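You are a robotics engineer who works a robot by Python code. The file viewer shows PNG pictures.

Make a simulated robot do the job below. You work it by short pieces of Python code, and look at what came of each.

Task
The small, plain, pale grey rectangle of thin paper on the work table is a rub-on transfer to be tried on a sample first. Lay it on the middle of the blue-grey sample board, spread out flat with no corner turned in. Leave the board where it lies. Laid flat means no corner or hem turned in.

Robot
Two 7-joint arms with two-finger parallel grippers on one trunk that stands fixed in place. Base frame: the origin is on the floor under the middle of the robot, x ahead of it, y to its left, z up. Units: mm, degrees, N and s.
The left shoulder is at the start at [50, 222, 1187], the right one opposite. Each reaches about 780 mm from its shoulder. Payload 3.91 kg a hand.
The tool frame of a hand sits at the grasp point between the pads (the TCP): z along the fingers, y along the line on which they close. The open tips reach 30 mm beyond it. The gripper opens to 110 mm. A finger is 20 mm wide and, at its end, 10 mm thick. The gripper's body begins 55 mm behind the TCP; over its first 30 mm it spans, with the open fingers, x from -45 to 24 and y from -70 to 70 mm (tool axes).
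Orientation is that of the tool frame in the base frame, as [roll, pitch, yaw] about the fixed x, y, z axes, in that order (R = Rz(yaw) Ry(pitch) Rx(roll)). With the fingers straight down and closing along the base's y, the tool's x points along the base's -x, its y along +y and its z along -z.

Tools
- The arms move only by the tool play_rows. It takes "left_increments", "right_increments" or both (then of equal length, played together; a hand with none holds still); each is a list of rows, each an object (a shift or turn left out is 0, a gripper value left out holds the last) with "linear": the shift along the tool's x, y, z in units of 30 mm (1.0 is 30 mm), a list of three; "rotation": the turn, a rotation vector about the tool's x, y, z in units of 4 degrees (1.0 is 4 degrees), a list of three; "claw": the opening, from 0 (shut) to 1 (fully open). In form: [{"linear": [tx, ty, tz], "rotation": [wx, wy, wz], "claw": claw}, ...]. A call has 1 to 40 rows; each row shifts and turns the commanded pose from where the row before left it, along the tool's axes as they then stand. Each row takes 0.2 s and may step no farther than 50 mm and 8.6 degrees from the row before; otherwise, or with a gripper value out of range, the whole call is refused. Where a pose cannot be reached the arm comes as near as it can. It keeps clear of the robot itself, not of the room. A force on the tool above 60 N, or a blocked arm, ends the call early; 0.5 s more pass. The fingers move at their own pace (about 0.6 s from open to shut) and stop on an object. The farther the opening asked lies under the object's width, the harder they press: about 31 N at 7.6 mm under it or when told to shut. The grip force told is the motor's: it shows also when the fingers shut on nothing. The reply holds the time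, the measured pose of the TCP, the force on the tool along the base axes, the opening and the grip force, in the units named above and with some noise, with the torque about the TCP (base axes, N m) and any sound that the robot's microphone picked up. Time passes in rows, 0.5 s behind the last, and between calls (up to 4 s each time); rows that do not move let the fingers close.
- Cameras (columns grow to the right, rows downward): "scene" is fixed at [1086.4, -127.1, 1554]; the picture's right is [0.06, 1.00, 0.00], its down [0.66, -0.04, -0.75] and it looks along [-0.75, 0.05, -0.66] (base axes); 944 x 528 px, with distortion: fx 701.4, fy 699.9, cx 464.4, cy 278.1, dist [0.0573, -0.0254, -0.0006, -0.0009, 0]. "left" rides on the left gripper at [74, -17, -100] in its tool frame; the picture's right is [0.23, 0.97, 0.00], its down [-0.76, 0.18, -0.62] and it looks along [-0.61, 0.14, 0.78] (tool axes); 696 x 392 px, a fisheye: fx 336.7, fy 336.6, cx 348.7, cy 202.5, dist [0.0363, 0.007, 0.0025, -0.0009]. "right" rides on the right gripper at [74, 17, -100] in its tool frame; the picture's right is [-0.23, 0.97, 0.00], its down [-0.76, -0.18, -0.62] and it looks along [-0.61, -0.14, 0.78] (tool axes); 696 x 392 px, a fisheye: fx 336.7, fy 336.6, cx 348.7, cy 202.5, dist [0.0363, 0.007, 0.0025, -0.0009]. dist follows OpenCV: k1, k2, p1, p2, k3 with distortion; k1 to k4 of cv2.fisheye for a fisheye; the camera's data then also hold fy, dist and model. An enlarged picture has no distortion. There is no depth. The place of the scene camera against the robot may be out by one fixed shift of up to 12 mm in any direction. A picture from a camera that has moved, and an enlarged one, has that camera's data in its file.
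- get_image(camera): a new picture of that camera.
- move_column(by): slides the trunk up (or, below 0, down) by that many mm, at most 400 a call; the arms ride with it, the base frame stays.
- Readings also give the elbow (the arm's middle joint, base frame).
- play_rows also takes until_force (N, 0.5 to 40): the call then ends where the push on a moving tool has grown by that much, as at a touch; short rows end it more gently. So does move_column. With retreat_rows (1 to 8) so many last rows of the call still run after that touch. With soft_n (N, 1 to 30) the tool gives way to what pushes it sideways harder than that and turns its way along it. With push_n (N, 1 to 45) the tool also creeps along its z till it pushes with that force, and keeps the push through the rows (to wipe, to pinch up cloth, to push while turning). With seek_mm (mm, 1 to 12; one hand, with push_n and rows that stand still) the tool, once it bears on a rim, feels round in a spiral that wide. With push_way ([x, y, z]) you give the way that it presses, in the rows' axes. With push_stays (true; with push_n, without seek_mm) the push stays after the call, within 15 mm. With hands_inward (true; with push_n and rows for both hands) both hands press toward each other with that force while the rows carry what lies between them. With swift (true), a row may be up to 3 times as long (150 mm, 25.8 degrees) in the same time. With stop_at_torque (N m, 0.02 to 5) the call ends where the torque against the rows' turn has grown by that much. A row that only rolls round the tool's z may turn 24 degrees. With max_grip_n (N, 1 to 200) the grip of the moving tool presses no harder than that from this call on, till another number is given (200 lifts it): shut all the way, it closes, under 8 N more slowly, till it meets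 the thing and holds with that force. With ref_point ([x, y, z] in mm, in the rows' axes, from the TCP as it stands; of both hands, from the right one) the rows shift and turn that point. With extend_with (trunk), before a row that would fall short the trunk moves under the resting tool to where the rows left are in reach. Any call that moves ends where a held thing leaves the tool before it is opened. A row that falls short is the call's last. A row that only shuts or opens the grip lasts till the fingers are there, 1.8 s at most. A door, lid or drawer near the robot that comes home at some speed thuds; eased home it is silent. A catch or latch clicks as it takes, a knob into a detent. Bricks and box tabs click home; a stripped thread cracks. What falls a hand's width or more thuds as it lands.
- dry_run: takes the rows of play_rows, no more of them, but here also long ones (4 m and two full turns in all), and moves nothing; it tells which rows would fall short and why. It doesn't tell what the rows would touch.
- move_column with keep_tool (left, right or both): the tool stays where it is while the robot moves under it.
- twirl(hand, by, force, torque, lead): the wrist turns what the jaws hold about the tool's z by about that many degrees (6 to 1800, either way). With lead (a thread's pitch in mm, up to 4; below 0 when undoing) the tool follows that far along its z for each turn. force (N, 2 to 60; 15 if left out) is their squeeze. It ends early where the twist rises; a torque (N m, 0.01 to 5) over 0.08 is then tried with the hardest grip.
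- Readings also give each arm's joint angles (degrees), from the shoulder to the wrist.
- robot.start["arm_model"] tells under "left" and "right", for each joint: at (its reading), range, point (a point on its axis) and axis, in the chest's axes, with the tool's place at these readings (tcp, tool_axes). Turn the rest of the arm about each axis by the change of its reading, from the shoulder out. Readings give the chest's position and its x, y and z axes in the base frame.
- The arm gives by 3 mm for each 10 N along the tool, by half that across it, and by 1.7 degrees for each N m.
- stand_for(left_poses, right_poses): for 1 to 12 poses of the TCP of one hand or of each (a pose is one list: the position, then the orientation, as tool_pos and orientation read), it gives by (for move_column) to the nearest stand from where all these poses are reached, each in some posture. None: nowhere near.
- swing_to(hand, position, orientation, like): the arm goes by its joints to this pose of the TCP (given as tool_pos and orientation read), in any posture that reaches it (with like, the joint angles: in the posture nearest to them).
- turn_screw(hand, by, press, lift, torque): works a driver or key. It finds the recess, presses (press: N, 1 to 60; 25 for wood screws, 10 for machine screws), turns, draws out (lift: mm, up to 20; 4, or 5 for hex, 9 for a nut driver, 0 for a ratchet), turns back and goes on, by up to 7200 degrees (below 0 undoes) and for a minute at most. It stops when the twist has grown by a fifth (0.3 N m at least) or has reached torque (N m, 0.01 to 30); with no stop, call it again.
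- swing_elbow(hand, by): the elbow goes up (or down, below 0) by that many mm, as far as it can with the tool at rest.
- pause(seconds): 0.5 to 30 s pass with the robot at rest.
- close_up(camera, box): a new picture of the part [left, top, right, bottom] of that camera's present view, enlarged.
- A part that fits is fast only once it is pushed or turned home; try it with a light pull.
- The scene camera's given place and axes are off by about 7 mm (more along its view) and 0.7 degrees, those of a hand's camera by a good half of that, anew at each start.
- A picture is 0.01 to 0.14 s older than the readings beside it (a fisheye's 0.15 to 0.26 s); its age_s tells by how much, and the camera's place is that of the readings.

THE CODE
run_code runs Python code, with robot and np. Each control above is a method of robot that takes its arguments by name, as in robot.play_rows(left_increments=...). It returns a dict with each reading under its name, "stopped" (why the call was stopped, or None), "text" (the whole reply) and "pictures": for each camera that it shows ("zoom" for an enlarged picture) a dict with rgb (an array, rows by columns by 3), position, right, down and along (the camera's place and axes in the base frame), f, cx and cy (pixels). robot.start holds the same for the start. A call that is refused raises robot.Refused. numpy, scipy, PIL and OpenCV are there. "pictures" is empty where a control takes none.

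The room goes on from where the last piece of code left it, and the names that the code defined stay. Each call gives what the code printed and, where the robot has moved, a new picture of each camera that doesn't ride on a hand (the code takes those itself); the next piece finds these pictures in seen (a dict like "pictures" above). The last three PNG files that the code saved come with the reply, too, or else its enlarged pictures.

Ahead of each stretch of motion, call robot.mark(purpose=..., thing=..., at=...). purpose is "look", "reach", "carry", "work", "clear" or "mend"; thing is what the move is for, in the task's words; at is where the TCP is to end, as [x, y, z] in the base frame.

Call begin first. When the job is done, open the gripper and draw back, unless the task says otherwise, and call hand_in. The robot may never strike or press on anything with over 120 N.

Request:
begin()

```text
The code runs in /workdir/runs/start0.
clock: 0.0
left_tool_pos: [384.0, 128.4, 1214.5]
left_orientation: [-180.0, 0.1, -179.9]
left_contact_force: [-0.7, -0.1, 0.9]
left_wrist_torque: [-0.01, -0.01, -0.01]
left_grip_width: 109.8
left_finger_force: 0.0
left_joint angles: [114.0, 34.8, -77.9, 99.6, 115.3, -110.8, 71.8]
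left_elbow: [280.4, 374.9, 1294.1]
right_tool_pos: [308.7, -146.6, 1161.1]
right_orientation: [179.8, 0.0, 179.9]
right_contact_force: [0.1, 0.5, -0.3]
right_wrist_torque: [-0.01, 0.0, 0.01]
right_grip_width: 109.9
right_finger_force: 0.0
right_joint angles: [95.9, 40.8, -59.9, 122.9, -66.1, 115.1, -91.3]
right_elbow: [282.3, -404.6, 1218.8]
trunk travel left (down, up): [-429.0, 54.0]
chest position: [0.5, -0.0, 1186.9]
chest axes: [[1.0, 0.0, 0.0], [0.0, 1.0, 0.0], [0.0, 0.0, 1.0]]
at 0 s; pictures: scene
```

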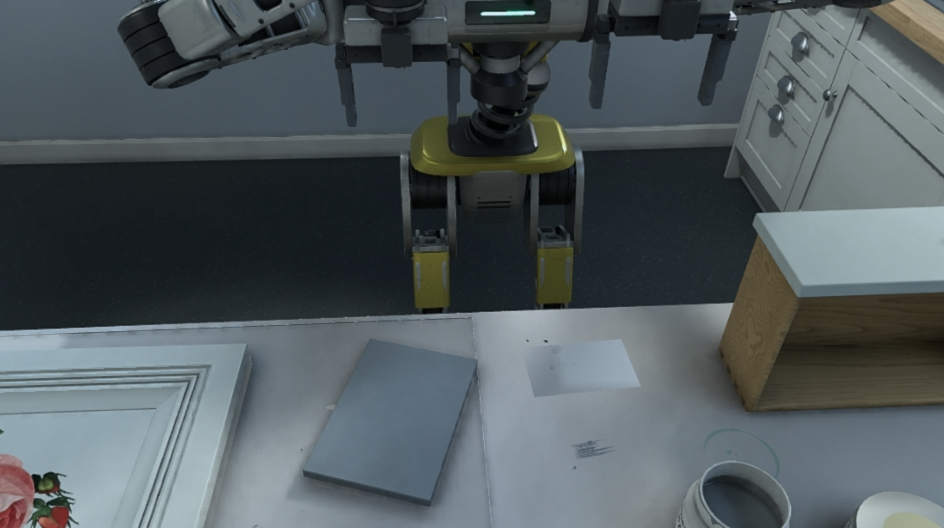

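```python
from PIL import Image
import cv2
print(robot.start.keys())
print(robot.start['arm_model'])
P={}
for c in ['scene','left','right']:
    r=robot.get_image(camera=c)
    p=r['pictures'][c]; P[c]=p
    print(c,{k:v for k,v in p.items() if k!='rgb'})
    Image.fromarray(p['rgb']).save(f'{c}0.png')
z=robot.close_up(camera='scene',box=[490,310,680,420])
print({k:v for k,v in z['pictures']['zoom'].items() if k!='rgb'})
Image.fromarray(z['pictures']['zoom']['rgb']).save('z0.png')
```

```text
dict_keys(['stopped', 'text', 'clock', 'left_tool_pos', 'left_orientation', 'left_contact_force', 'left_wrist_torque', 'left_grip_width', 'left_finger_force', 'left_joint angles', 'left_elbow', 'right_tool_pos', 'right_orientation', 'right_contact_force', 'right_wrist_torque', 'right_grip_width', 'right_finger_force', 'right_joint angles', 'right_elbow', 'trunk travel left (down, up)', 'chest position', 'chest axes', 'pictures', 'arm_model'])
{'left': {'at': [113.98, 34.75, -77.95, 99.59, 115.26, -110.79, 71.77], 'range': [[-66.0, 170.0], [-23.0, 147.0], [-147.0, 147.0], [2.0, 144.0], [-164.0, 164.0], [-115.0, 115.0], [-172.0, 172.0]], 'point': [[50.0, 157.8, 0.0], [50.0, 222.2, 0.0], [117.0, 273.1, 29.8], [281.9, 375.8, 107.7], [325.2, 302.6, 148.5], [382.7, 128.9, 218.2], [382.7, 128.8, 163.2]], 'axis': [[0.0, -1.0, 0.0], [-0.4064, 0.0, 0.9137], [-0.7507, -0.5701, -0.3339], [0.5062, -0.1716, -0.8452], [-0.2935, 0.8872, -0.3559], [-0.9494, -0.3141, 0.0001], [-0.0003, 0.001, 1.0]], 'slides': [False, False, False, False, False, False, False], 'tcp': [382.7, 128.7, 28.2], 'tool_axes': [[-1.0, -0.0013, -0.0003], [-0.0013, 1.0, -0.001], [0.0003, -0.001, -1.0]]}, 'right': {'at': [95.86, 40.81, -59.93, 122.88, -66.08, 115.09, -91.25], 'range': [[-66.0, 170.0], [-23.0, 147.0], [-147.0, 147.0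], [2.0, 144.0], [-164.0, 164.0], [-115.0, 115.0], [-172.0, 172.0]], 'point': [[50.0, -157.8, 0.0], [50.0, -222.2, 0.0], [117.2, -280.6, 6.9], [284.3, -403.6, 34.1], [304.4, -324.1, 80.7], [308.4, -146.9, 163.9], [308.4, -146.8, 108.9]], 'axis': [[0.0, -1.0, 0.0], [0.1022, 0.0, -0.9948], [0.7529, -0.6535, 0.0773], [-0.4142, -0.3793, 0.8274], [0.0206, 0.9049, 0.4252], [-0.9997, 0.0228, 0.0001], [0.0, 0.0012, -1.0]], 'slides': [False, False, False, False, False, False, False], 'tcp': [308.4, -146.7, -26.1], 'tool_axes': [[-1.0, 0.0009, 0.0], [0.0009, 1.0, 0.0012], [0.0, 0.0012, -1.0]]}}
scene {'position': array([1086.4, -127.1, 1554. ]), 'right': array([0.0636, 0.998 , 0.    ]), 'down': array([ 0.6594, -0.042 , -0.7506]), 'along': array([-0.7491,  0.0477, -0.6607]), 'f': 701.4, 'cx': 464.4, 'cy': 278.1, 'fy': 699.9, 'dist': array([ 0.0573, -0.0254, -0.0006, -0.0009,  0.    ]), 'model': 'radial', 'age_s': 0.056}
left {'position': array([ 307.8,  112. , 1315.2]), 'right': array([-2.278e-01,  9.737e-01, -9.000e-04]), 'down': array([0.7613, 0.1786, 0.6233]), 'along': array([ 0.6071,  0.1413, -0.7819]), 'f': 336.7, 'cx': 348.7, 'cy': 202.5, 'fy': 336.6, 'dist': array([ 0.0363,  0.007 ,  0.0025, -0.0009]), 'model': 'fisheye', 'age_s': 0.17}
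right {'position': array([ 235.7, -130.6, 1259.6]), 'right': array([2.277e-01, 9.737e-01, 7.000e-04]), 'down': array([ 0.7616, -0.1786,  0.623 ]), 'along': array([ 0.6067, -0.1413, -0.7823]), 'f': 336.7, 'cx': 348.7, 'cy': 202.5, 'fy': 336.6, 'dist': array([ 0.0363,  0.007 ,  0.0025, -0.0009]), 'model': 'fisheye', 'age_s': 0.2}
{'position': array([1086.4, -127.1, 1554. ]), 'right': array([0.0636, 0.998 , 0.    ]), 'down': array([ 0.6594, -0.042 , -0.7506]), 'along': array([-0.7491,  0.0477, -0.6607]), 'f': 3334.5, 'cx': -99.3, 'cy': -151.6, 'age_s': 0.056}
at 0 s; pictures: left0.png, right0.png, z0.png
```

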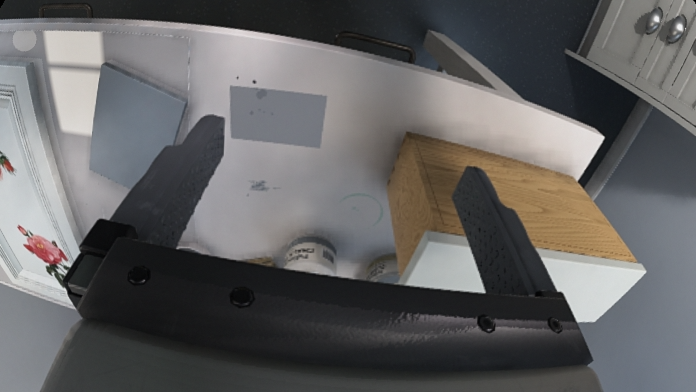

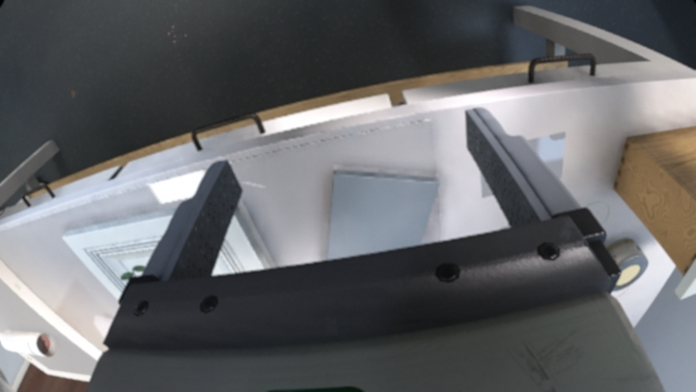

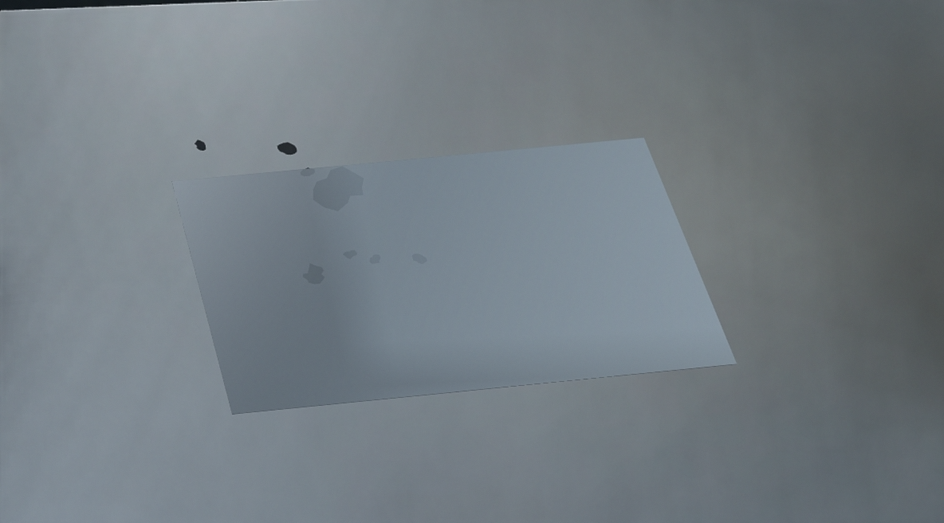

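```python
Z={}
Z['s_sheet']=z['pictures']['zoom']
def zoom(name,cam,box):
    r=robot.close_up(camera=cam,box=box); p=r['pictures']['zoom']; Z[name]=p
    Image.fromarray(p['rgb']).save(name+'.png'); print(name,p['rgb'].shape,{k:v for k,v in p.items() if k!='rgb'}); return p
zoom('s_board','scene',[270,320,630,520])
zoom('l_sheet','left',[180,40,380,170])
zoom('l_board','left',[40,30,300,200]);
```

```text
s_board (523, 944, 3) {'position': array([1086.4, -127.1, 1554. ]), 'right': array([0.0636, 0.998 , 0.    ]), 'down': array([ 0.6594, -0.042 , -0.7506]), 'along': array([-0.7491,  0.0477, -0.6607]), 'f': 1841.8, 'cx': 509.0, 'cy': -109.8, 'age_s': 0.056}
l_sheet (696, 696, 3) {'position': array([ 307.8,  112. , 1315.2]), 'right': array([-2.278e-01,  9.737e-01, -9.000e-04]), 'down': array([0.7613, 0.1786, 0.6233]), 'along': array([ 0.6071,  0.1413, -0.7819]), 'f': 1014.9, 'cx': 594.3, 'cy': 683.6, 'age_s': 0.17}
l_board (696, 696, 3) {'position': array([ 307.8,  112. , 1315.2]), 'right': array([-2.278e-01,  9.737e-01, -9.000e-04]), 'down': array([0.7613, 0.1786, 0.6233]), 'along': array([ 0.6071,  0.1413, -0.7819]), 'f': 566.9, 'cx': 778.4, 'cy': 567.6, 'age_s': 0.17}
at 0 s; pictures: s_board.png, l_sheet.png, l_board.png
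```

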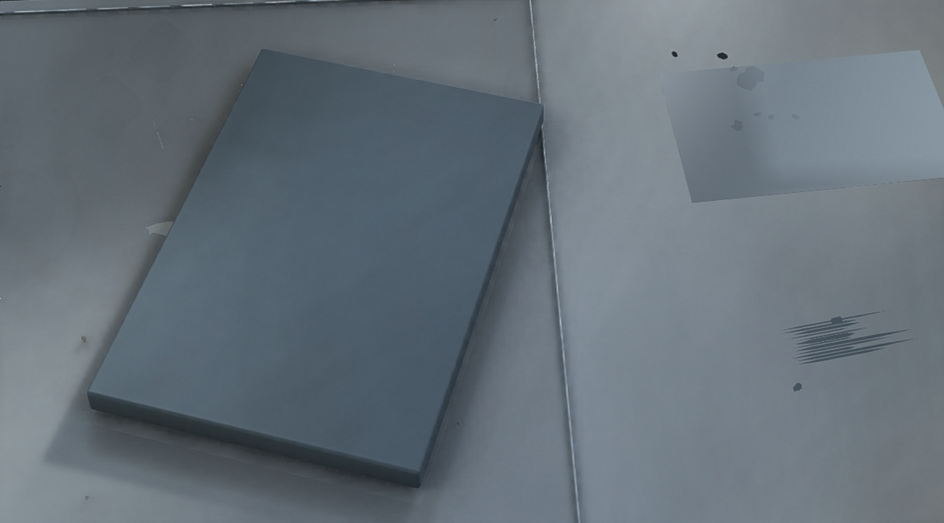

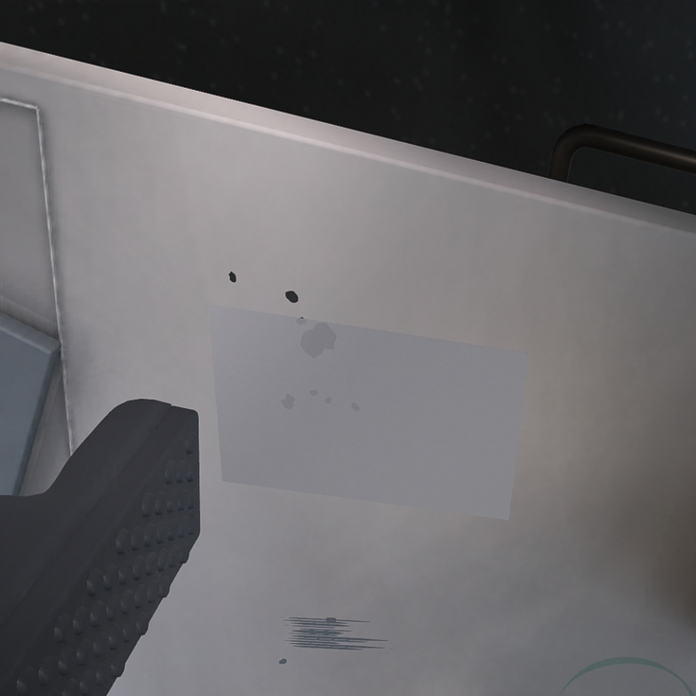

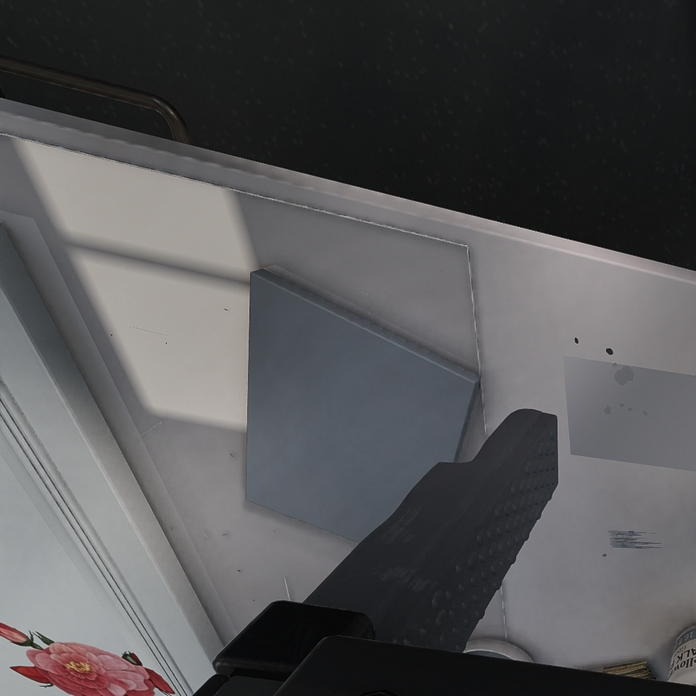

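```python
np.set_printoptions(precision=1,suppress=True)
def ray(p,uv):
    u,v=uv
    if 'dist' in p:
        K=np.array([[p['f'],0,p['cx']],[0,p['fy'],p['cy']],[0,0,1.]])
        pt=np.array([[[u,v]]],float)
        if p['model']=='fisheye': x,y=cv2.fisheye.undistortPoints(pt,K,np.array(p['dist'],float))[0,0]
        else: x,y=cv2.undistortPoints(pt,K,np.array(p['dist'],float))[0,0]
    else: x,y=(u-p['cx'])/p['f'],(v-p['cy'])/p['f']
    d=p['along']+x*p['right']+y*p['down']
    return np.array(p['position'],float),d/np.linalg.norm(d)
def tri(*obs):
    A=np.zeros((3,3));b=np.zeros(3);R=[ray(*o) for o in obs]
    for o,d in R:
        M=np.eye(3)-np.outer(d,d);A+=M;b+=M@o
    X=np.linalg.solve(A,b)
    return X,[round(float(np.linalg.norm(np.cross(X-o,d))),1) for o,d in R]
def onz(p,uv,z):
    o,d=ray(p,uv);return o+d*(z-o[2])/d[2]
ss=[(173,180),(644,138),(737,363),(233,414),(200,145),(287,148)]
ls=[(211,306),(528,353),(509,520),(223,481),(232,277),(292,296)]
for a,b in zip(ss,ls): print(tri((Z['s_sheet'],a),(Z['l_sheet'],b)))
print(tri((Z['s_board'],(797,386)),(Z['l_sheet'],(283,661))))
for a,b in zip([(262,49),(543,105),(88,391)],[(251,273),(476,381),(246,497)]): print(tri((Z['s_board'],a),(Z['l_board'],b)))
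zoom('r_board','right',[300,100,480,270]);
zoom('r_sheet','right',[440,70,620,230]);
```

```text
(array([477.9, -12.4, 893.1]), [2.5, 2.5])
(array([468.1, 118.3, 891.4]), [2.1, 2.1])
(array([548.4, 124.1, 892. ]), [2.7, 2.7])
(array([558.1,  -7.3, 893. ]), [2.5, 2.5])
(array([464.5,  -3.8, 892.3]), [2.0, 2.0])
(array([466.7,  19.9, 892. ]), [2.1, 2.1])
(array([657. ,  23.4, 893.2]), [3.2, 3.2])
(array([ 463.5, -205.8,  907.9]), [1.5, 1.5])
(array([505.9, -71.9, 905.2]), [2.4, 2.4])
(array([ 651.9, -268. ,  908.4]), [2.6, 2.6])
r_board (696, 696, 3) {'position': array([ 235.7, -130.6, 1259.6]), 'right': array([0.2, 1. , 0. ]), 'down': array([ 0.8, -0.2,  0.6]), 'along': array([ 0.6, -0.1, -0.8]), 'f': 1220.9, 'cx': 182.6, 'cy': 418.5, 'age_s': 0.2}
r_sheet (696, 696, 3) {'position': array([ 235.7, -130.6, 1259.6]), 'right': array([0.2, 1. , 0. ]), 'down': array([ 0.8, -0.2,  0.6]), 'along': array([ 0.6, -0.1, -0.8]), 'f': 887.2, 'cx': -246.6, 'cy': 533.0, 'age_s': 0.2}
at 0 s; pictures: r_board.png, r_sheet.png
```

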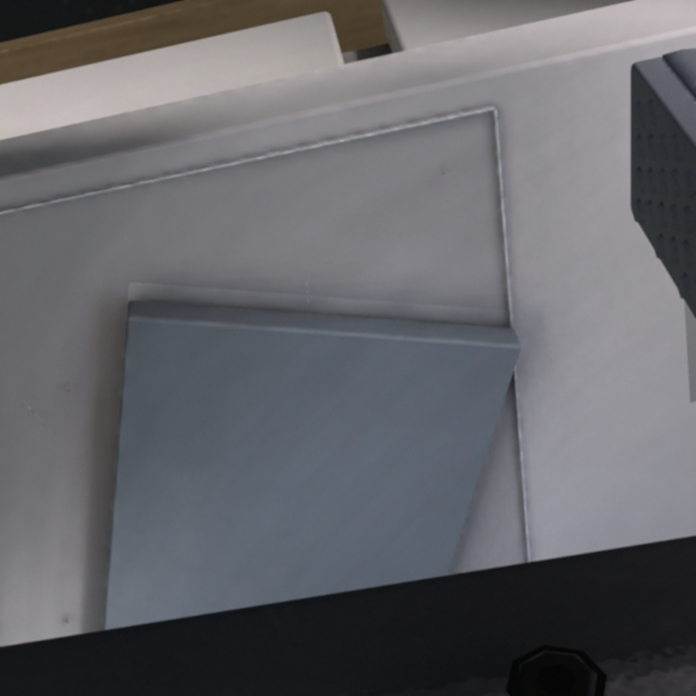

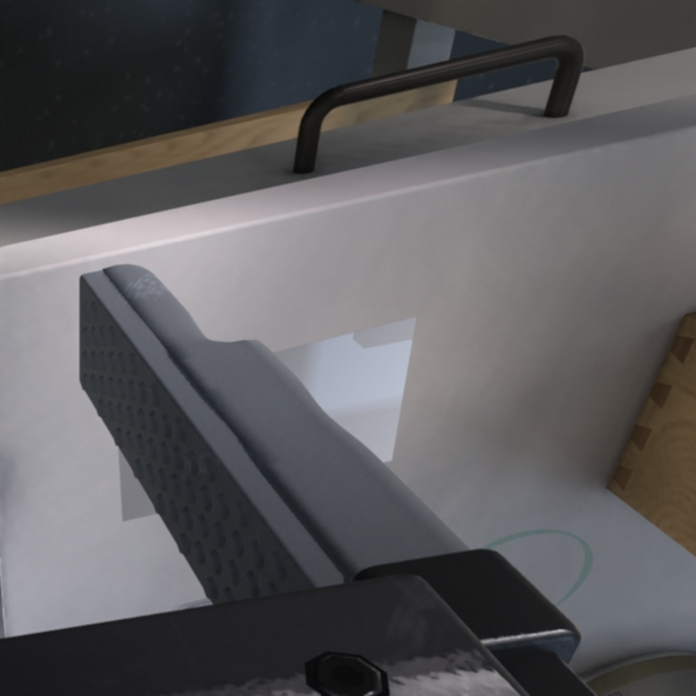

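```python
np.set_printoptions(precision=2,suppress=True)
zt=892.3
print('edge left cam',[onz(Z['l_sheet'],uv,zt) for uv in [(0,66),(300,139),(690,232)]])
print('edge right cam',[onz(Z['r_sheet'],uv,zt) for uv in [(0,277),(300,213),(560,156)]],[onz(Z['r_board'],uv,zt) for uv in [(300,118),(600,54)]])
print('edge scene',[onz(P['scene'],uv,zt) for uv in [(10,330),(300,319),(500,311),(725,303)]])
print('mat corner',tri((Z['r_board'],(496,109)),(Z['l_sheet'],(39,107)),(P['scene'],(471.5,317))),tri((Z['r_board'],(496,109)),(Z['l_sheet'],(39,107))))
print('sheet corner',tri((Z['r_sheet'],(417,317)),(Z['l_sheet'],(528,353))),tri((Z['r_sheet'],(122,521)),(Z['l_sheet'],(223,481))))
print('handle L',tri((Z['r_sheet'],(320,98)),(Z['l_sheet'],(572,135))),tri((P['right'],(592,58)),(P['left'],(412,51))))
print('handle R',tri((P['right'],(258,117)),(Z['l_board'],(170,110))))
print('box base',onz(P['scene'],(720,347),zt),onz(P['scene'],(747,411),zt),'top',tri((P['scene'],(755,214)),(P['left'],(426,232))))
print('door',onz(P['scene'],(246,344),zt+20),onz(P['scene'],(195,527),zt+20))
print('board',[onz(Z['s_board'],uv,907) for uv in [(262,49),(543,105),(421,473),(88,391)]])
print('board r/l',tri((Z['r_board'],(128,317)),(Z['l_board'],(251,273))),tri((Z['r_board'],(520,345)),(Z['l_board'],(476,381))))
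zoom('s_rh','scene',[300,0,520,140]);
zoom('s_lh','scene',[560,0,780,140]);
zoom('s_edge','scene',[400,270,600,380]);
```

```text
edge left cam [array([408.81, -83.86, 892.3 ]), array([408.07,  22.24, 892.3 ]), array([406.35, 173.34, 892.3 ])]
edge right cam [array([407.63, -61.53, 892.3 ]), array([408.04,  60.25, 892.3 ]), array([407.73, 157.17, 892.3 ])] [array([ 408.89, -132.06,  892.3 ]), array([409.16, -37.68, 892.3 ])]
edge scene [array([ 400.71, -671.63,  892.3 ]), array([ 404.88, -303.49,  892.3 ]), array([406.73, -35.47, 892.3 ]), array([410.28, 272.13, 892.3 ])]
mat corner (array([418.65, -72.26, 894.45]), [1.5, 1.5, 2.8]) (array([418.87, -70.75, 894.44]), [0.2, 0.2])
sheet corner (array([470.46, 120.28, 888.26]), [0.5, 0.5]) (array([561.04,  -5.85, 888.17]), [0.5, 0.5])
handle L (array([404.92, 123.3 , 773.67]), [0.0, 0.0]) (array([406.01, 236.52, 775.68]), [2.7, 2.7])
handle R (array([ 402.83, -310.3 ,  797.14]), [0.7, 0.7])
box base [490.15 237.88 892.3 ] [591.73 234.59 892.3 ] top (array([ 489.9 ,  224.68, 1102.41]), [0.0, 0.0])
door [ 465.73 -359.73  912.3 ] [ 710.21 -366.62  912.3 ]
board [array([ 461.38, -207.16,  907.  ]), array([506.17, -74.16, 907.  ]), array([ 694.92, -136.66,  907.  ]), array([ 649.22, -270.63,  907.  ])]
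board r/l (array([ 462.45, -203.05,  907.61]), [1.6, 1.6]) (array([507.28, -70.39, 903.06]), [0.2, 0.2])
s_rh (523, 944, 3) {'position': array([1086.4, -127.1, 1554. ]), 'right': array([0.06, 1.  , 0.  ]), 'down': array([ 0.66, -0.04, -0.75]), 'along': array([-0.75,  0.05, -0.66]), 'f': 2647.2, 'cx': 675.5, 'cy': 1042.1, 'age_s': 0.056}
s_lh (523, 944, 3) {'position': array([1086.4, -127.1, 1554. ]), 'right': array([0.06, 1.  , 0.  ]), 'down': array([ 0.66, -0.04, -0.75]), 'along': array([-0.75,  0.05, -0.66]), 'f': 2632.7, 'cx': -292.0, 'cy': 1036.1, 'age_s': 0.056}
s_edge (523, 944, 3) {'position': array([1086.4, -127.1, 1554. ]), 'right': array([0.06, 1.  , 0.  ]), 'down': array([ 0.66, -0.04, -0.75]), 'along': array([-0.75,  0.05, -0.66]), 'f': 3315.7, 'cx': 304.0, 'cy': 39.4, 'age_s': 0.056}
at 0 s; pictures: s_rh.png, s_lh.png, s_edge.png
```

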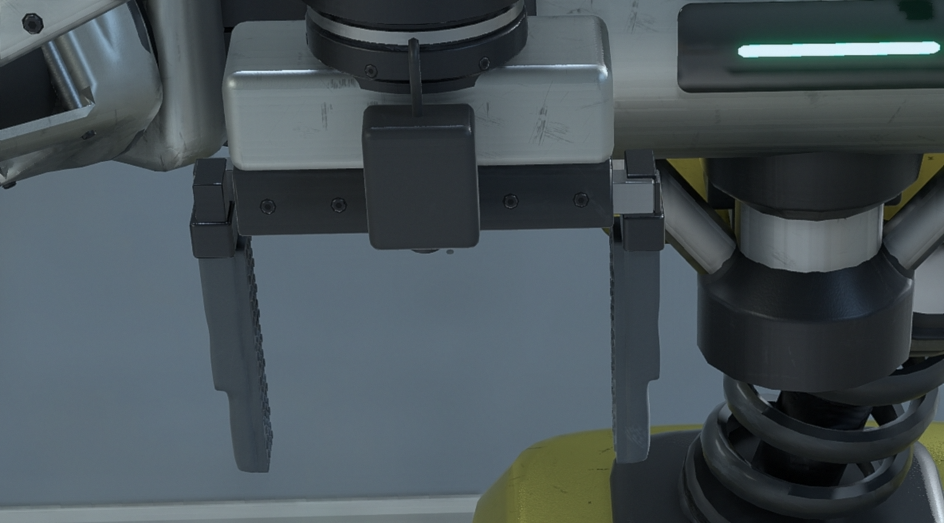

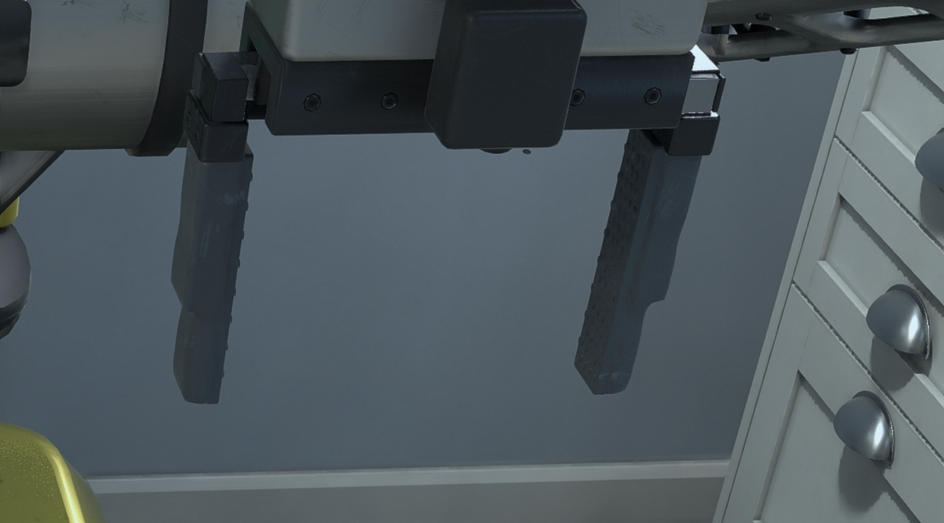

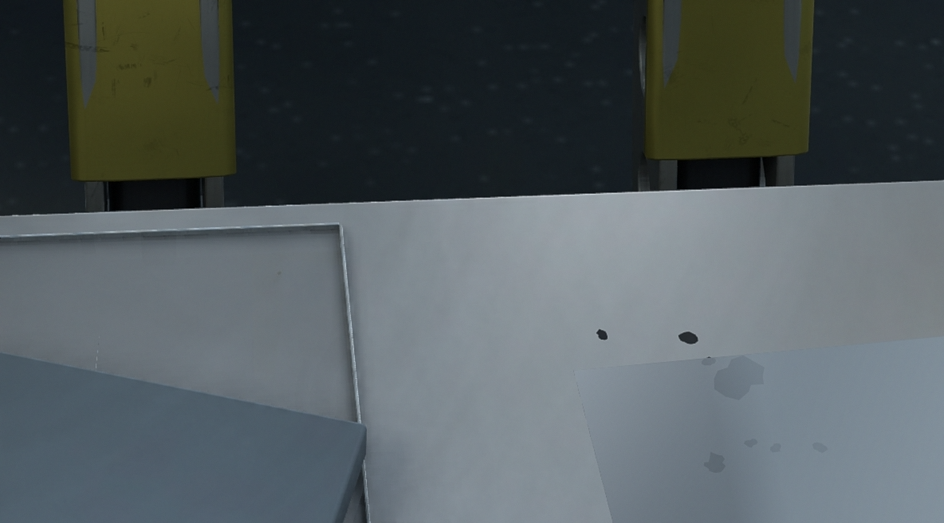

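```python
from scipy.spatial.transform import Rotation as Ro, Slerp
def Rm(o): return Ro.from_euler('xyz',o,degrees=True).as_matrix()
def eul(R): return Ro.from_matrix(R).as_euler('xyz',degrees=True)
def Rz(a): return Ro.from_euler('z',a,degrees=True).as_matrix()
def Ry(a): return Ro.from_euler('y',a,degrees=True).as_matrix()
D0=np.diag([-1.,1,-1])
last=robot.start
def cur(h='right'): return np.array(last[h+'_tool_pos'],float),Rm(last[h+'_orientation'])
def rows_from(p,R,poses):
    out=[]
    for q in poses:
        p2,R2=q[0],q[1]
        r={'linear':(R.T@(p2-p)/30).tolist(),'rotation':(Ro.from_matrix(R.T@R2).as_rotvec(degrees=True)/4).tolist()}
        if len(q)>2 and q[2] is not None: r['claw']=float(np.clip(q[2]/110,0,1))
        out.append(r);p,R=p2,R2
    return out
def tcp(tip,R): return np.array(tip,float)-30*R[:,2]
def tilt(theta,psi,s): return Rz(psi)@Ry(-(90-theta))@Rz(90*s)@D0
print(tilt(35,0,1))
p0,R0=cur()
for s in (1,-1):
  for psi in (0,12):
    Ra=Rz(4.3)@D0
    seq=[(tcp([513,56-10*s,930],Ra),Ra),(tcp([513,56-10*s,892],Ra),Ra)]
    Rb=tilt(90,psi,s); seq+=[(tcp([458,25,892],Rb),Rb),(tcp([455,25,920],Rb),Rb)]
    Rc=tilt(35,psi,s); seq+=[(tcp([375,20,905],Rc),Rc),(tcp([405,20,897],Rc),Rc),(tcp([440,10,1010],Rc),Rc)]
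    Rd=tilt(35,-18.3,s); seq+=[(tcp([600,-175,1020],Rd),Rd),(tcp([535,-157,918],Rd),Rd)]
    d=robot.dry_run(right_increments=rows_from(p0,R0,seq))
    print(s,psi,d['text'])
```

```text
[[-0.   -0.57  0.82]
 [-1.    0.    0.  ]
 [-0.   -0.82 -0.57]]
1 0 right hand would fall short: row 3, 4, 5 (row 3: joint 7 at its end (1 is at the shoulder); short by 21.0 mm and 31.0 degrees; another posture of the arm reaches the last pose; with extend_with the robot looks for a place from which the rows are in reach)
1 12 right hand would fall short: row 3, 4, 5 (row 3: joint 7 at its end (1 is at the shoulder); short by 26.0 mm and 44.0 degrees; another posture of the arm reaches the last pose; with extend_with the robot looks for a place from which the rows are in reach)
-1 0 every row is in reach
-1 12 every row is in reach
at 0 s; pictures: scene
```

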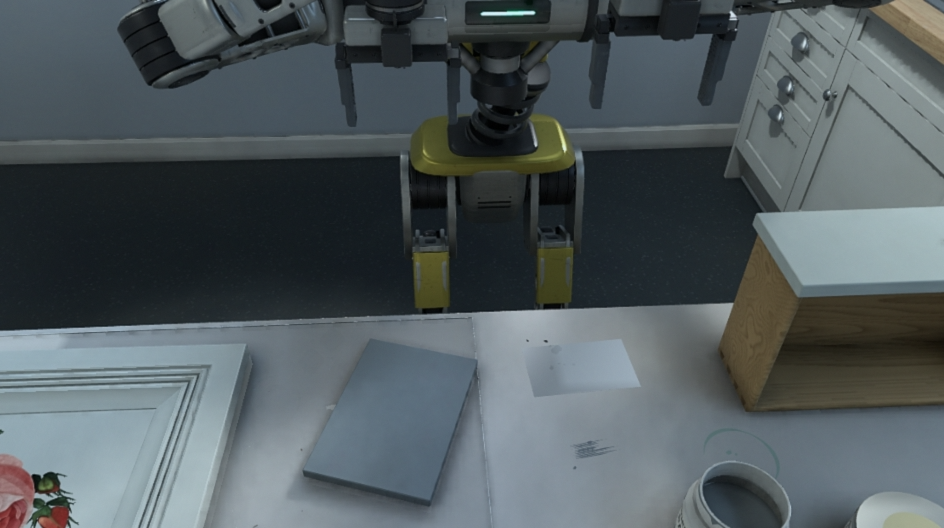

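```python
def ease(t): return t*t*(3-2*t)
def bez(pts,t):
    pts=[np.array(p,float) for p in pts]
    while len(pts)>1: pts=[a*(1-t)+b*t for a,b in zip(pts[:-1],pts[1:])]
    return pts[0]
def sl(Ra,Rb,t): return Ra@Ro.from_rotvec(Ro.from_matrix(Ra.T@Rb).as_rotvec()*t).as_matrix()
def tip(h='right'):
    p,R=cur(h); return p+30*R[:,2]
def play(poses,**k):
    global last
    p,R=cur()
    last=robot.play_rows(right_increments=rows_from(p,R,poses),**k)
    print('\n'.join(l for l in last['text'].split('\n') if not l.startswith('left')));print('stopped',last['stopped'],'tip',tip())
def shot(name,cam='right'):
    p=robot.get_image(camera=cam)['pictures'][cam]; P[name]=p
    Image.fromarray(p['rgb']).save(name+'.png'); return p
p0,R0=cur()
Ra=Rz(4.3)@D0
pa=tcp([513,66,917],Ra)
n=13
poses=[(bez([p0,[400,-70,1020],[505,60,1010],pa],ease(i/n)),sl(R0,Ra,ease(i/n)),110-70*min(1,i/8)) for i in range(1,n+1)]
print(robot.dry_run(right_increments=rows_from(p0,R0,poses))['text'])
robot.mark(purpose='reach',thing='rub-on transfer',at=tcp([513,66,892],Ra).tolist())
play(poses)
shot('r1');shot('l1','left');zoom('s1','scene',[470,270,710,420]);
```

```text
every row is in reach
clock: 3.0
right_tool_pos: [512.5, 64.9, 946.2]
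right_orientation: [-179.9, -0.1, -175.5]
right_contact_force: [-0.7, 0.2, -0.6]
right_wrist_torque: [-0.02, -0.01, -0.02]
right_grip_width: 40.5
right_finger_force: 0.0
right_joint angles: [84.6, -7.3, -91.9, 49.6, -93.3, 85.8, -127.3]
right_elbow: [342.7, -166.0, 1160.0]
right joints allow a turn about the tool's z of: [300.0, -40.0]
trunk travel left (down, up): [-429.0, 54.0]
chest position: [0.5, -0.0, 1187.1]
chest axes: [[1.0, 0.0, 0.0], [0.0, 1.0, 0.0], [0.0, 0.0, 1.0]]
stopped None tip [512.45  64.84 916.2 ]
s1 (523, 944, 3) {'position': array([1086.4, -127.1, 1554. ]), 'right': array([0.06, 1.  , 0.  ]), 'down': array([ 0.66, -0.04, -0.75]), 'along': array([-0.75,  0.05, -0.66]), 'f': 2445.3, 'cx': 36.5, 'cy': 28.3, 'age_s': 0.051}
at 3 s; pictures: scene, r1.png, l1.png, s1.png
```

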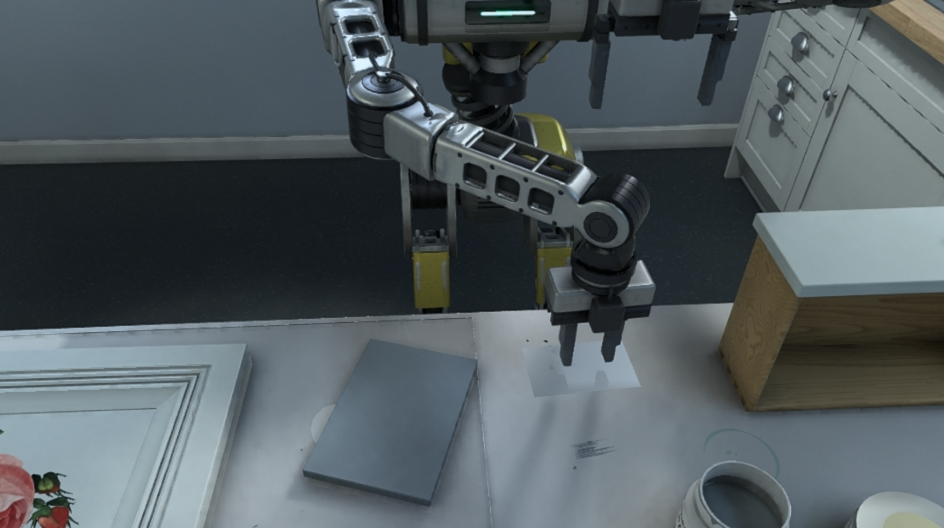

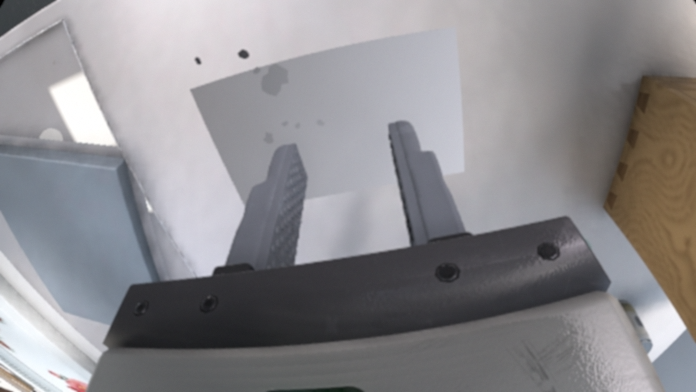

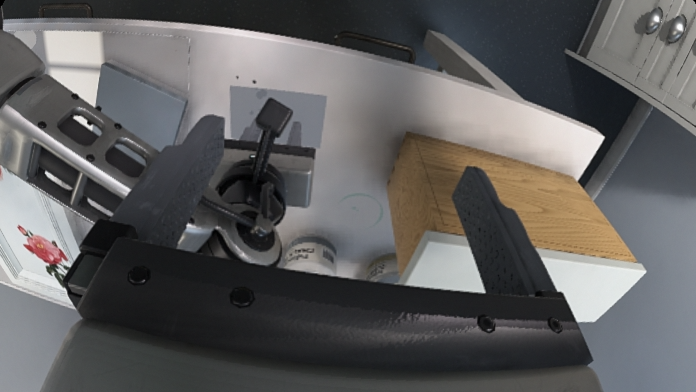

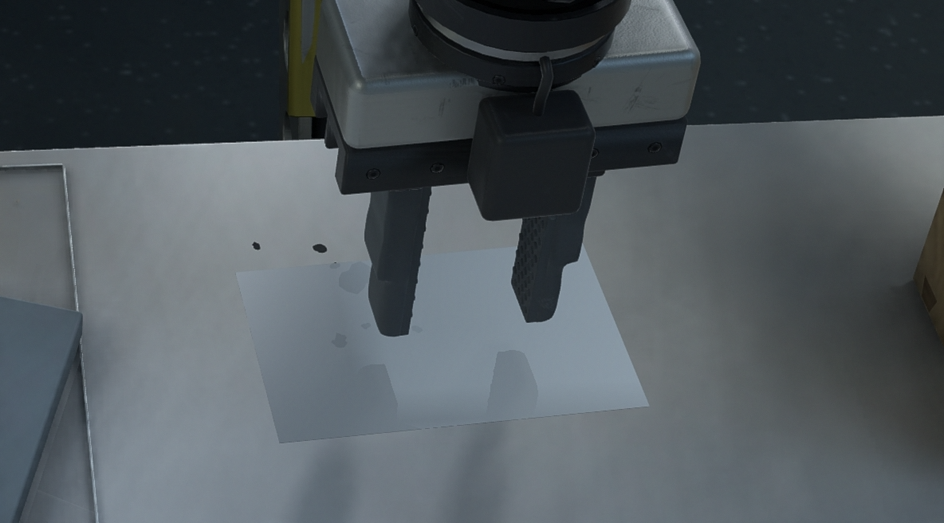

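```python
for a,b,c in zip([(191,89),(456,28),(464,171),(198,61),(243,54)],[ls[0],ls[1],ls[2],ls[4],ls[5]],[ss[0],ss[1],ss[2],ss[4],ss[5]]):
    print(onz(P['r1'],a,zt),tri((P['r1'],a),(Z['s_sheet'],c)))
robot.mark(purpose='reach',thing='rub-on transfer',at=tcp([513,66,892],Ra).tolist())
poses=[(tcp([513,66,z],Ra),Ra) for z in [911,906,902,899,897,895.5,894,892.5,891,889.5,888,886.5,885]]
play(poses,until_force=2.0)
```

```text
[477.45  -9.24 892.3 ] (array([476.73, -12.49, 890.91]), [2.5, 2.5])
[469.1  121.04 892.3 ] (array([468.69, 118.3 , 892.85]), [2.5, 2.5])
[548.39 126.05 892.3 ] (array([547.83, 123.72, 892.25]), [2.2, 2.2])
[464.58  -0.41 892.3 ] (array([463.81,  -3.55, 890.55]), [2.4, 2.4])
[466.79  22.84 892.3 ] (array([466.15,  20.11, 890.67]), [2.3, 2.3])
clock: 4.8
right_tool_pos: [513.2, 67.0, 929.3]
right_orientation: [-180.0, -0.1, -176.0]
right_contact_force: [-0.5, -0.7, 0.6]
right_wrist_torque: [-0.01, 0.03, 0.01]
right_grip_width: 40.5
right_finger_force: 0.1
right_joint angles: [83.0, -8.0, -92.8, 48.4, -94.0, 84.1, -127.3]
right_elbow: [339.8, -160.1, 1150.9]
right joints allow a turn about the tool's z of: [300.0, -40.0]
trunk travel left (down, up): [-429.0, 53.0]
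chest position: [0.5, -0.0, 1187.1]
chest axes: [[1.0, 0.0, 0.0001], [0.0, 1.0, 0.0], [-0.0001, 0.0, 1.0]]
stopped in row 6 (right hand): the force on the tool changed by as much as was asked; the commanded pose now lies on the row's line, as far along as the tool got
stopped stopped in row 6 (right hand): the force on the tool changed by as much as was asked; the commanded pose now lies on the row's line, as far along as the tool got tip [513.15  67.   899.3 ]
at 5 s; pictures: scene
```

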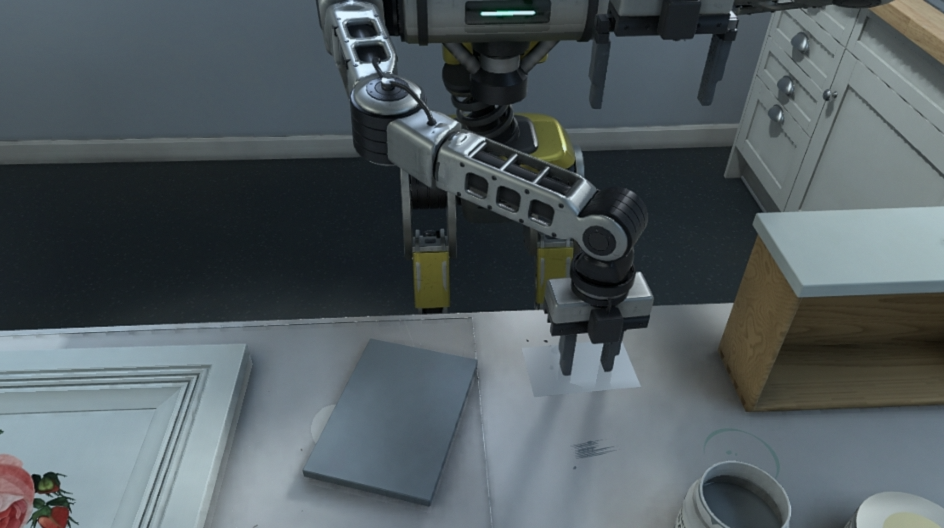

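```python
shot('r2');zoom('s2','scene',[510,320,670,410]);zoom('r2z','right',[240,70,460,220]);
```

```text
s2 (523, 944, 3) {'position': array([1086.4, -127.1, 1554. ]), 'right': array([0.06, 1.  , 0.  ]), 'down': array([ 0.66, -0.04, -0.75]), 'along': array([-0.75,  0.05, -0.66]), 'f': 4071.6, 'cx': -254.6, 'cy': -243.2, 'age_s': 0.065}
r2z (696, 696, 3) {'position': array([ 440.4,   78.7, 1029.3]), 'right': array([ 0.16,  0.99, -0.  ]), 'down': array([ 0.77, -0.12,  0.62]), 'along': array([ 0.62, -0.1 , -0.78]), 'f': 982.2, 'cx': 343.4, 'cy': 531.3, 'age_s': 0.209}
at 5 s; pictures: r2.png, s2.png, r2z.png
```

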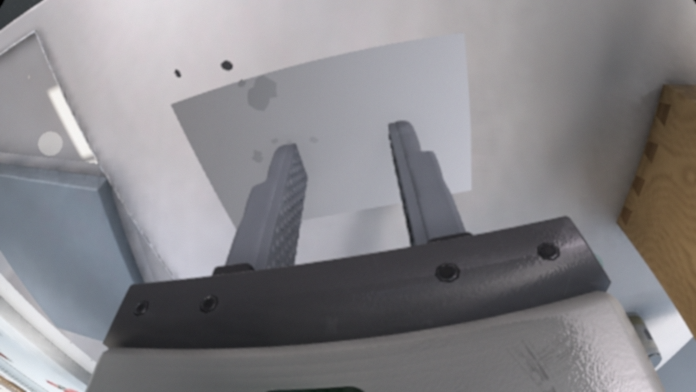

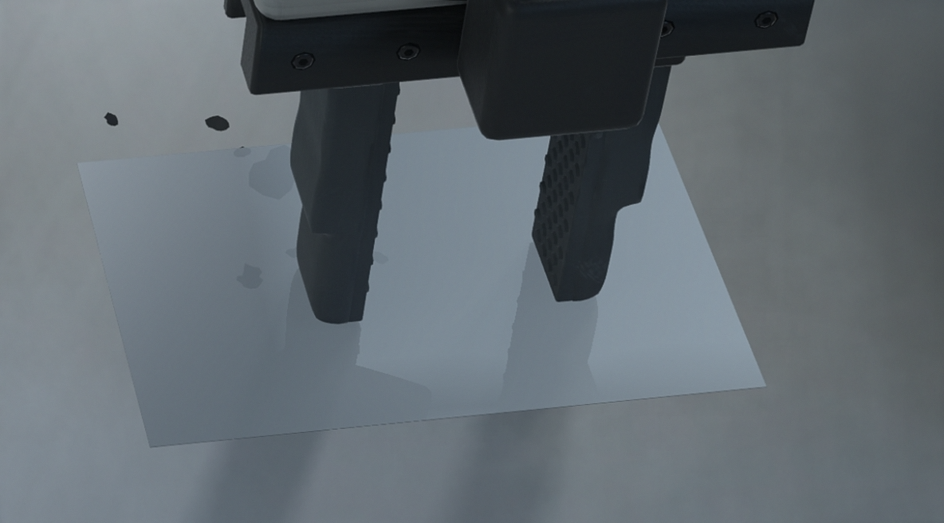

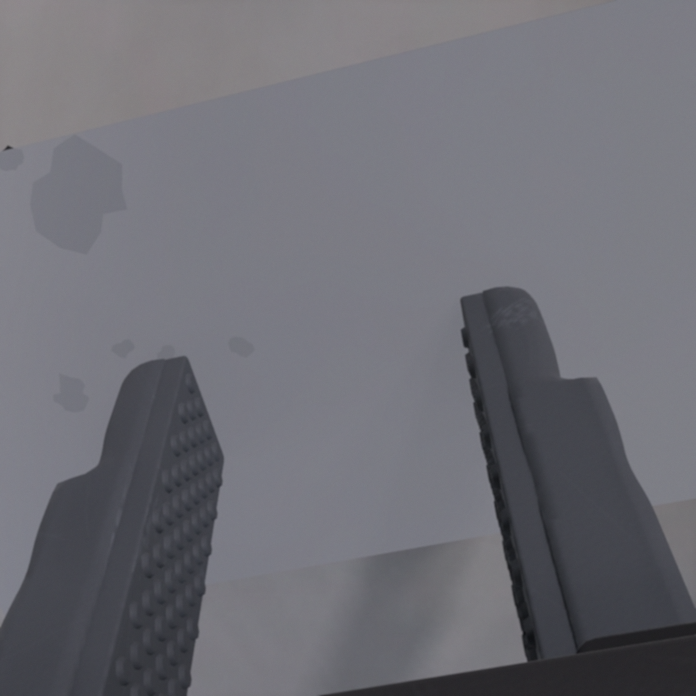

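```python
def proj(p,X):
    v=np.array(X,float)-p['position']; c=np.array([v@p['right'],v@p['down'],v@p['along']])
    if 'dist' in p:
        K=np.array([[p['f'],0,p['cx']],[0,p['fy'],p['cy']],[0,0,1.]])
        f=cv2.fisheye.projectPoints if p['model']=='fisheye' else cv2.projectPoints
        return f(c.reshape(1,1,3),np.zeros(3),np.zeros(3),K,np.array(p['dist'],float))[0][0,0]
    return np.array([p['cx']+p['f']*c[0]/c[2],p['cy']+p['f']*c[1]/c[2]])
p,R=cur(); pT,RT=p,R
for t in [(10,-20.25,30),(-10,-20.25,30),(10,20.25,30),(-10,20.25,30)]:
    X=p+R@np.array(t); print(t,X,proj(Z['r2z'],X),proj(Z['s2'],X))
print(tri((Z['r2z'],(461,298)),(Z['s2'],(532,235))),tri((Z['r2z'],(224,459)),(Z['s2'],(362,320))))
for z_ in (892,896,899):
    a,b,c=[onz(Z['r2z'],uv,z_) for uv in [(186,357),(224,459),(461,298)]]
    print(z_,a,b,c,np.linalg.norm(a-c),np.linalg.norm(a-b))
    a,b,c=[onz(Z['s2'],uv,z_) for uv in [(362,320),(532,235),(556,301)]]
    print(z_,a,b,c,np.linalg.norm(a-c),np.linalg.norm(c-b))
    a,b,c=[onz(P['r2'],uv,z_) for uv in [(172,104),(463,32),(471,190)]]
    print('sheet',a,b,c,np.linalg.norm(a-b),np.linalg.norm(c-b))
    a,b,c=[onz(Z['s2'],uv,z_) for uv in [(78,163),(150,447),(766,386)]]
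    print('sheet',a,b,c,np.linalg.norm(a-b),np.linalg.norm(c-b))
print(proj(Z['s_rh'],p0+R0@[-10,-55,30]),proj(Z['s_rh'],p0+R0@[-10,55,30]))
zoom('r2a','right',[10,0,300,200]);zoom('r2b','right',[380,0,600,220]);
```

```text
(10, -20.25, 30) [504.58  46.1  899.32] [195.33 344.87] [376.35 223.49]
(-10, -20.25, 30) [524.54  47.49 899.28] [235.44 454.77] [399.8  293.53]
(10, 20.25, 30) [501.76  86.5  899.32] [468.54 286.11] [559.03 204.89]
(-10, 20.25, 30) [521.71  87.89 899.28] [488.17 404.98] [585.5  274.29]
(array([505.36,  83.09, 893.92]), [2.5, 2.5]) (array([527.69,  41.82, 894.07]), [2.4, 2.4])
892 [510.01  42.27 892.  ] [529.77  43.62 892.  ] [506.93  85.64 892.  ] 43.48152061338102 19.809372666864594
892 [525.08  40.04 892.  ] [503.51  81.15 892.  ] [522.45  82.35 892.  ] 42.38551952434832 18.980922984158028
sheet [477.71 -10.53 892.  ] [468.88 120.58 892.  ] [550.28 125.95 892.  ] 131.41144752123688 81.57948182198888
sheet [476.11 -14.57 892.  ] [556.25  -9.68 892.  ] [548.36 121.25 892.  ] 80.28772188316181 131.16704968297205
896 [507.98  43.33 896.  ] [527.17  44.65 896.  ] [504.99  85.44 896.  ] 42.214761090777074 19.232260571690063
896 [528.47  39.03 896.  ] [507.03  79.89 896.  ] [525.86  81.08 896.  ] 42.1294136661952 18.86623462775828
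sheet [476.63  -7.93 896.  ] [468.05 119.36 896.  ] [547.08 124.57 896.  ] 127.58300039753006 79.20280354603867
sheet [479.8  -15.25 896.  ] [559.46 -10.39 896.  ] [551.61 119.74 896.  ] 79.80259969655646 130.37449953383023
899 [506.46  44.13 899.  ] [525.22  45.41 899.  ] [503.54  85.29 899.  ] 41.26469144882409 18.79942650030913
899 [531.01  38.27 899.  ] [509.67  78.95 899.  ] [528.42  80.13 899.  ] 41.93733427258031 18.780218360458523
sheet [475.81  -5.98 899.  ] [467.43 118.45 899.  ] [544.68 123.54 899.  ] 124.71166505474996 77.420294839076
sheet [482.57 -15.76 899.  ] [561.86 -10.93 899.  ] [554.05 118.62 899.  ] 79.43875805660261 129.78008692197383
[292.65 464.89] [634.36 453.38]
r2a (696, 696, 3) {'position': array([ 440.4,   78.7, 1029.3]), 'right': array([ 0.16,  0.99, -0.  ]), 'down': array([ 0.77, -0.12,  0.62]), 'along': array([ 0.62, -0.1 , -0.78]), 'f': 442.0, 'cx': 760.2, 'cy': 576.9, 'age_s': 0.209}
r2b (696, 696, 3) {'position': array([ 440.4,   78.7, 1029.3]), 'right': array([ 0.16,  0.99, -0.  ]), 'down': array([ 0.77, -0.12,  0.62]), 'along': array([ 0.62, -0.1 , -0.78]), 'f': 741.8, 'cx': -69.4, 'cy': 633.1, 'age_s': 0.209}
at 5 s; pictures: r2a.png, r2b.png
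```

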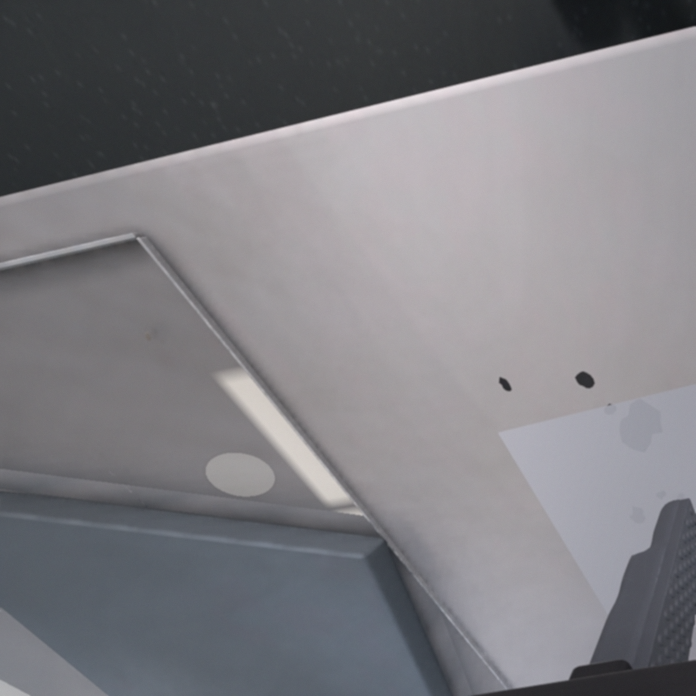

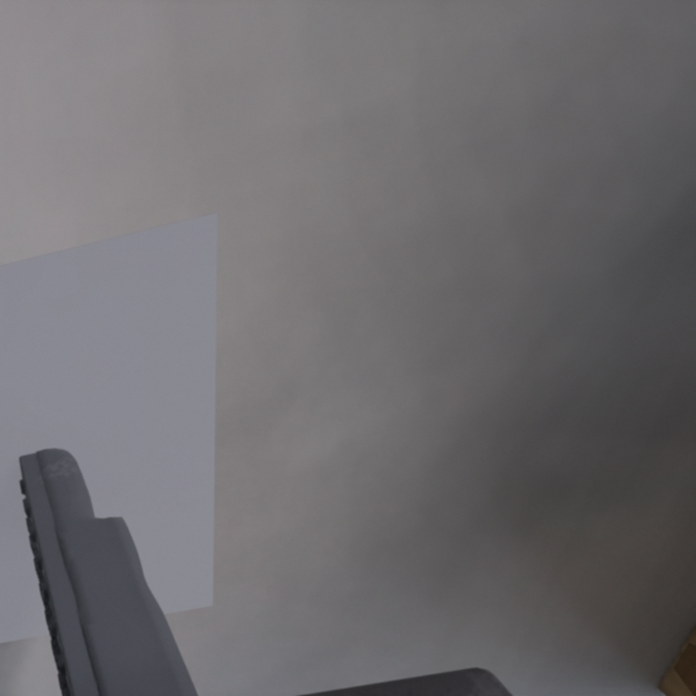

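```python
print([onz(Z['r2a'],uv,894.5) for uv in [(0,196),(350,111),(690,28)]])
Rb=tilt(90,0,-1)
tA=tip(); RA=cur()[1]; tB=np.array([451,25,tA[2]])
def slide(t): 
    R=sl(RA,Rb,t); return (tcp(tA+(tB-tA)*(0.5*t+0.5*t*t),R),R)
robot.mark(purpose='work',thing='rub-on transfer: slide its end over the table edge',at=tcp(tB,Rb).tolist())
play([slide(t) for t in [0,0,0.02,0.06,0.11,0.17,0.23,0.29,0.35,0.40]],push_n=4)
shot('r3');zoom('s3','scene',[470,290,690,415]);
```

```text
[array([407.15, -94.45, 894.5 ]), array([407.87,  -4.37, 894.5 ]), array([408.41,  69.74, 894.5 ])]
clock: 7.2
right_tool_pos: [494.8, 54.1, 928.7]
right_orientation: [179.9, 0.3, 146.9]
right_contact_force: [1.2, 0.7, 3.3]
right_wrist_torque: [-0.05, 0.08, 0.01]
right_grip_width: 40.4
right_finger_force: 0.0
right_joint angles: [82.9, -2.6, -92.7, 59.3, -95.2, 84.2, -84.5]
right_elbow: [345.3, -187.7, 1149.8]
right joints allow a turn about the tool's z of: [260.0, -80.0]
trunk travel left (down, up): [-429.0, 53.0]
chest position: [0.3, -0.0, 1187.1]
chest axes: [[1.0, 0.0, 0.0003], [0.0, 1.0, 0.0], [-0.0003, 0.0, 1.0]]
stopped None tip [494.96  54.06 898.7 ]
s3 (523, 944, 3) {'position': array([1086.4, -127.1, 1554. ]), 'right': array([0.06, 1.  , 0.  ]), 'down': array([ 0.66, -0.04, -0.75]), 'along': array([-0.75,  0.05, -0.66]), 'f': 2932.4, 'cx': -9.1, 'cy': -49.7, 'age_s': 0.095}
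at 7 s; pictures: scene, r3.png, s3.png
```

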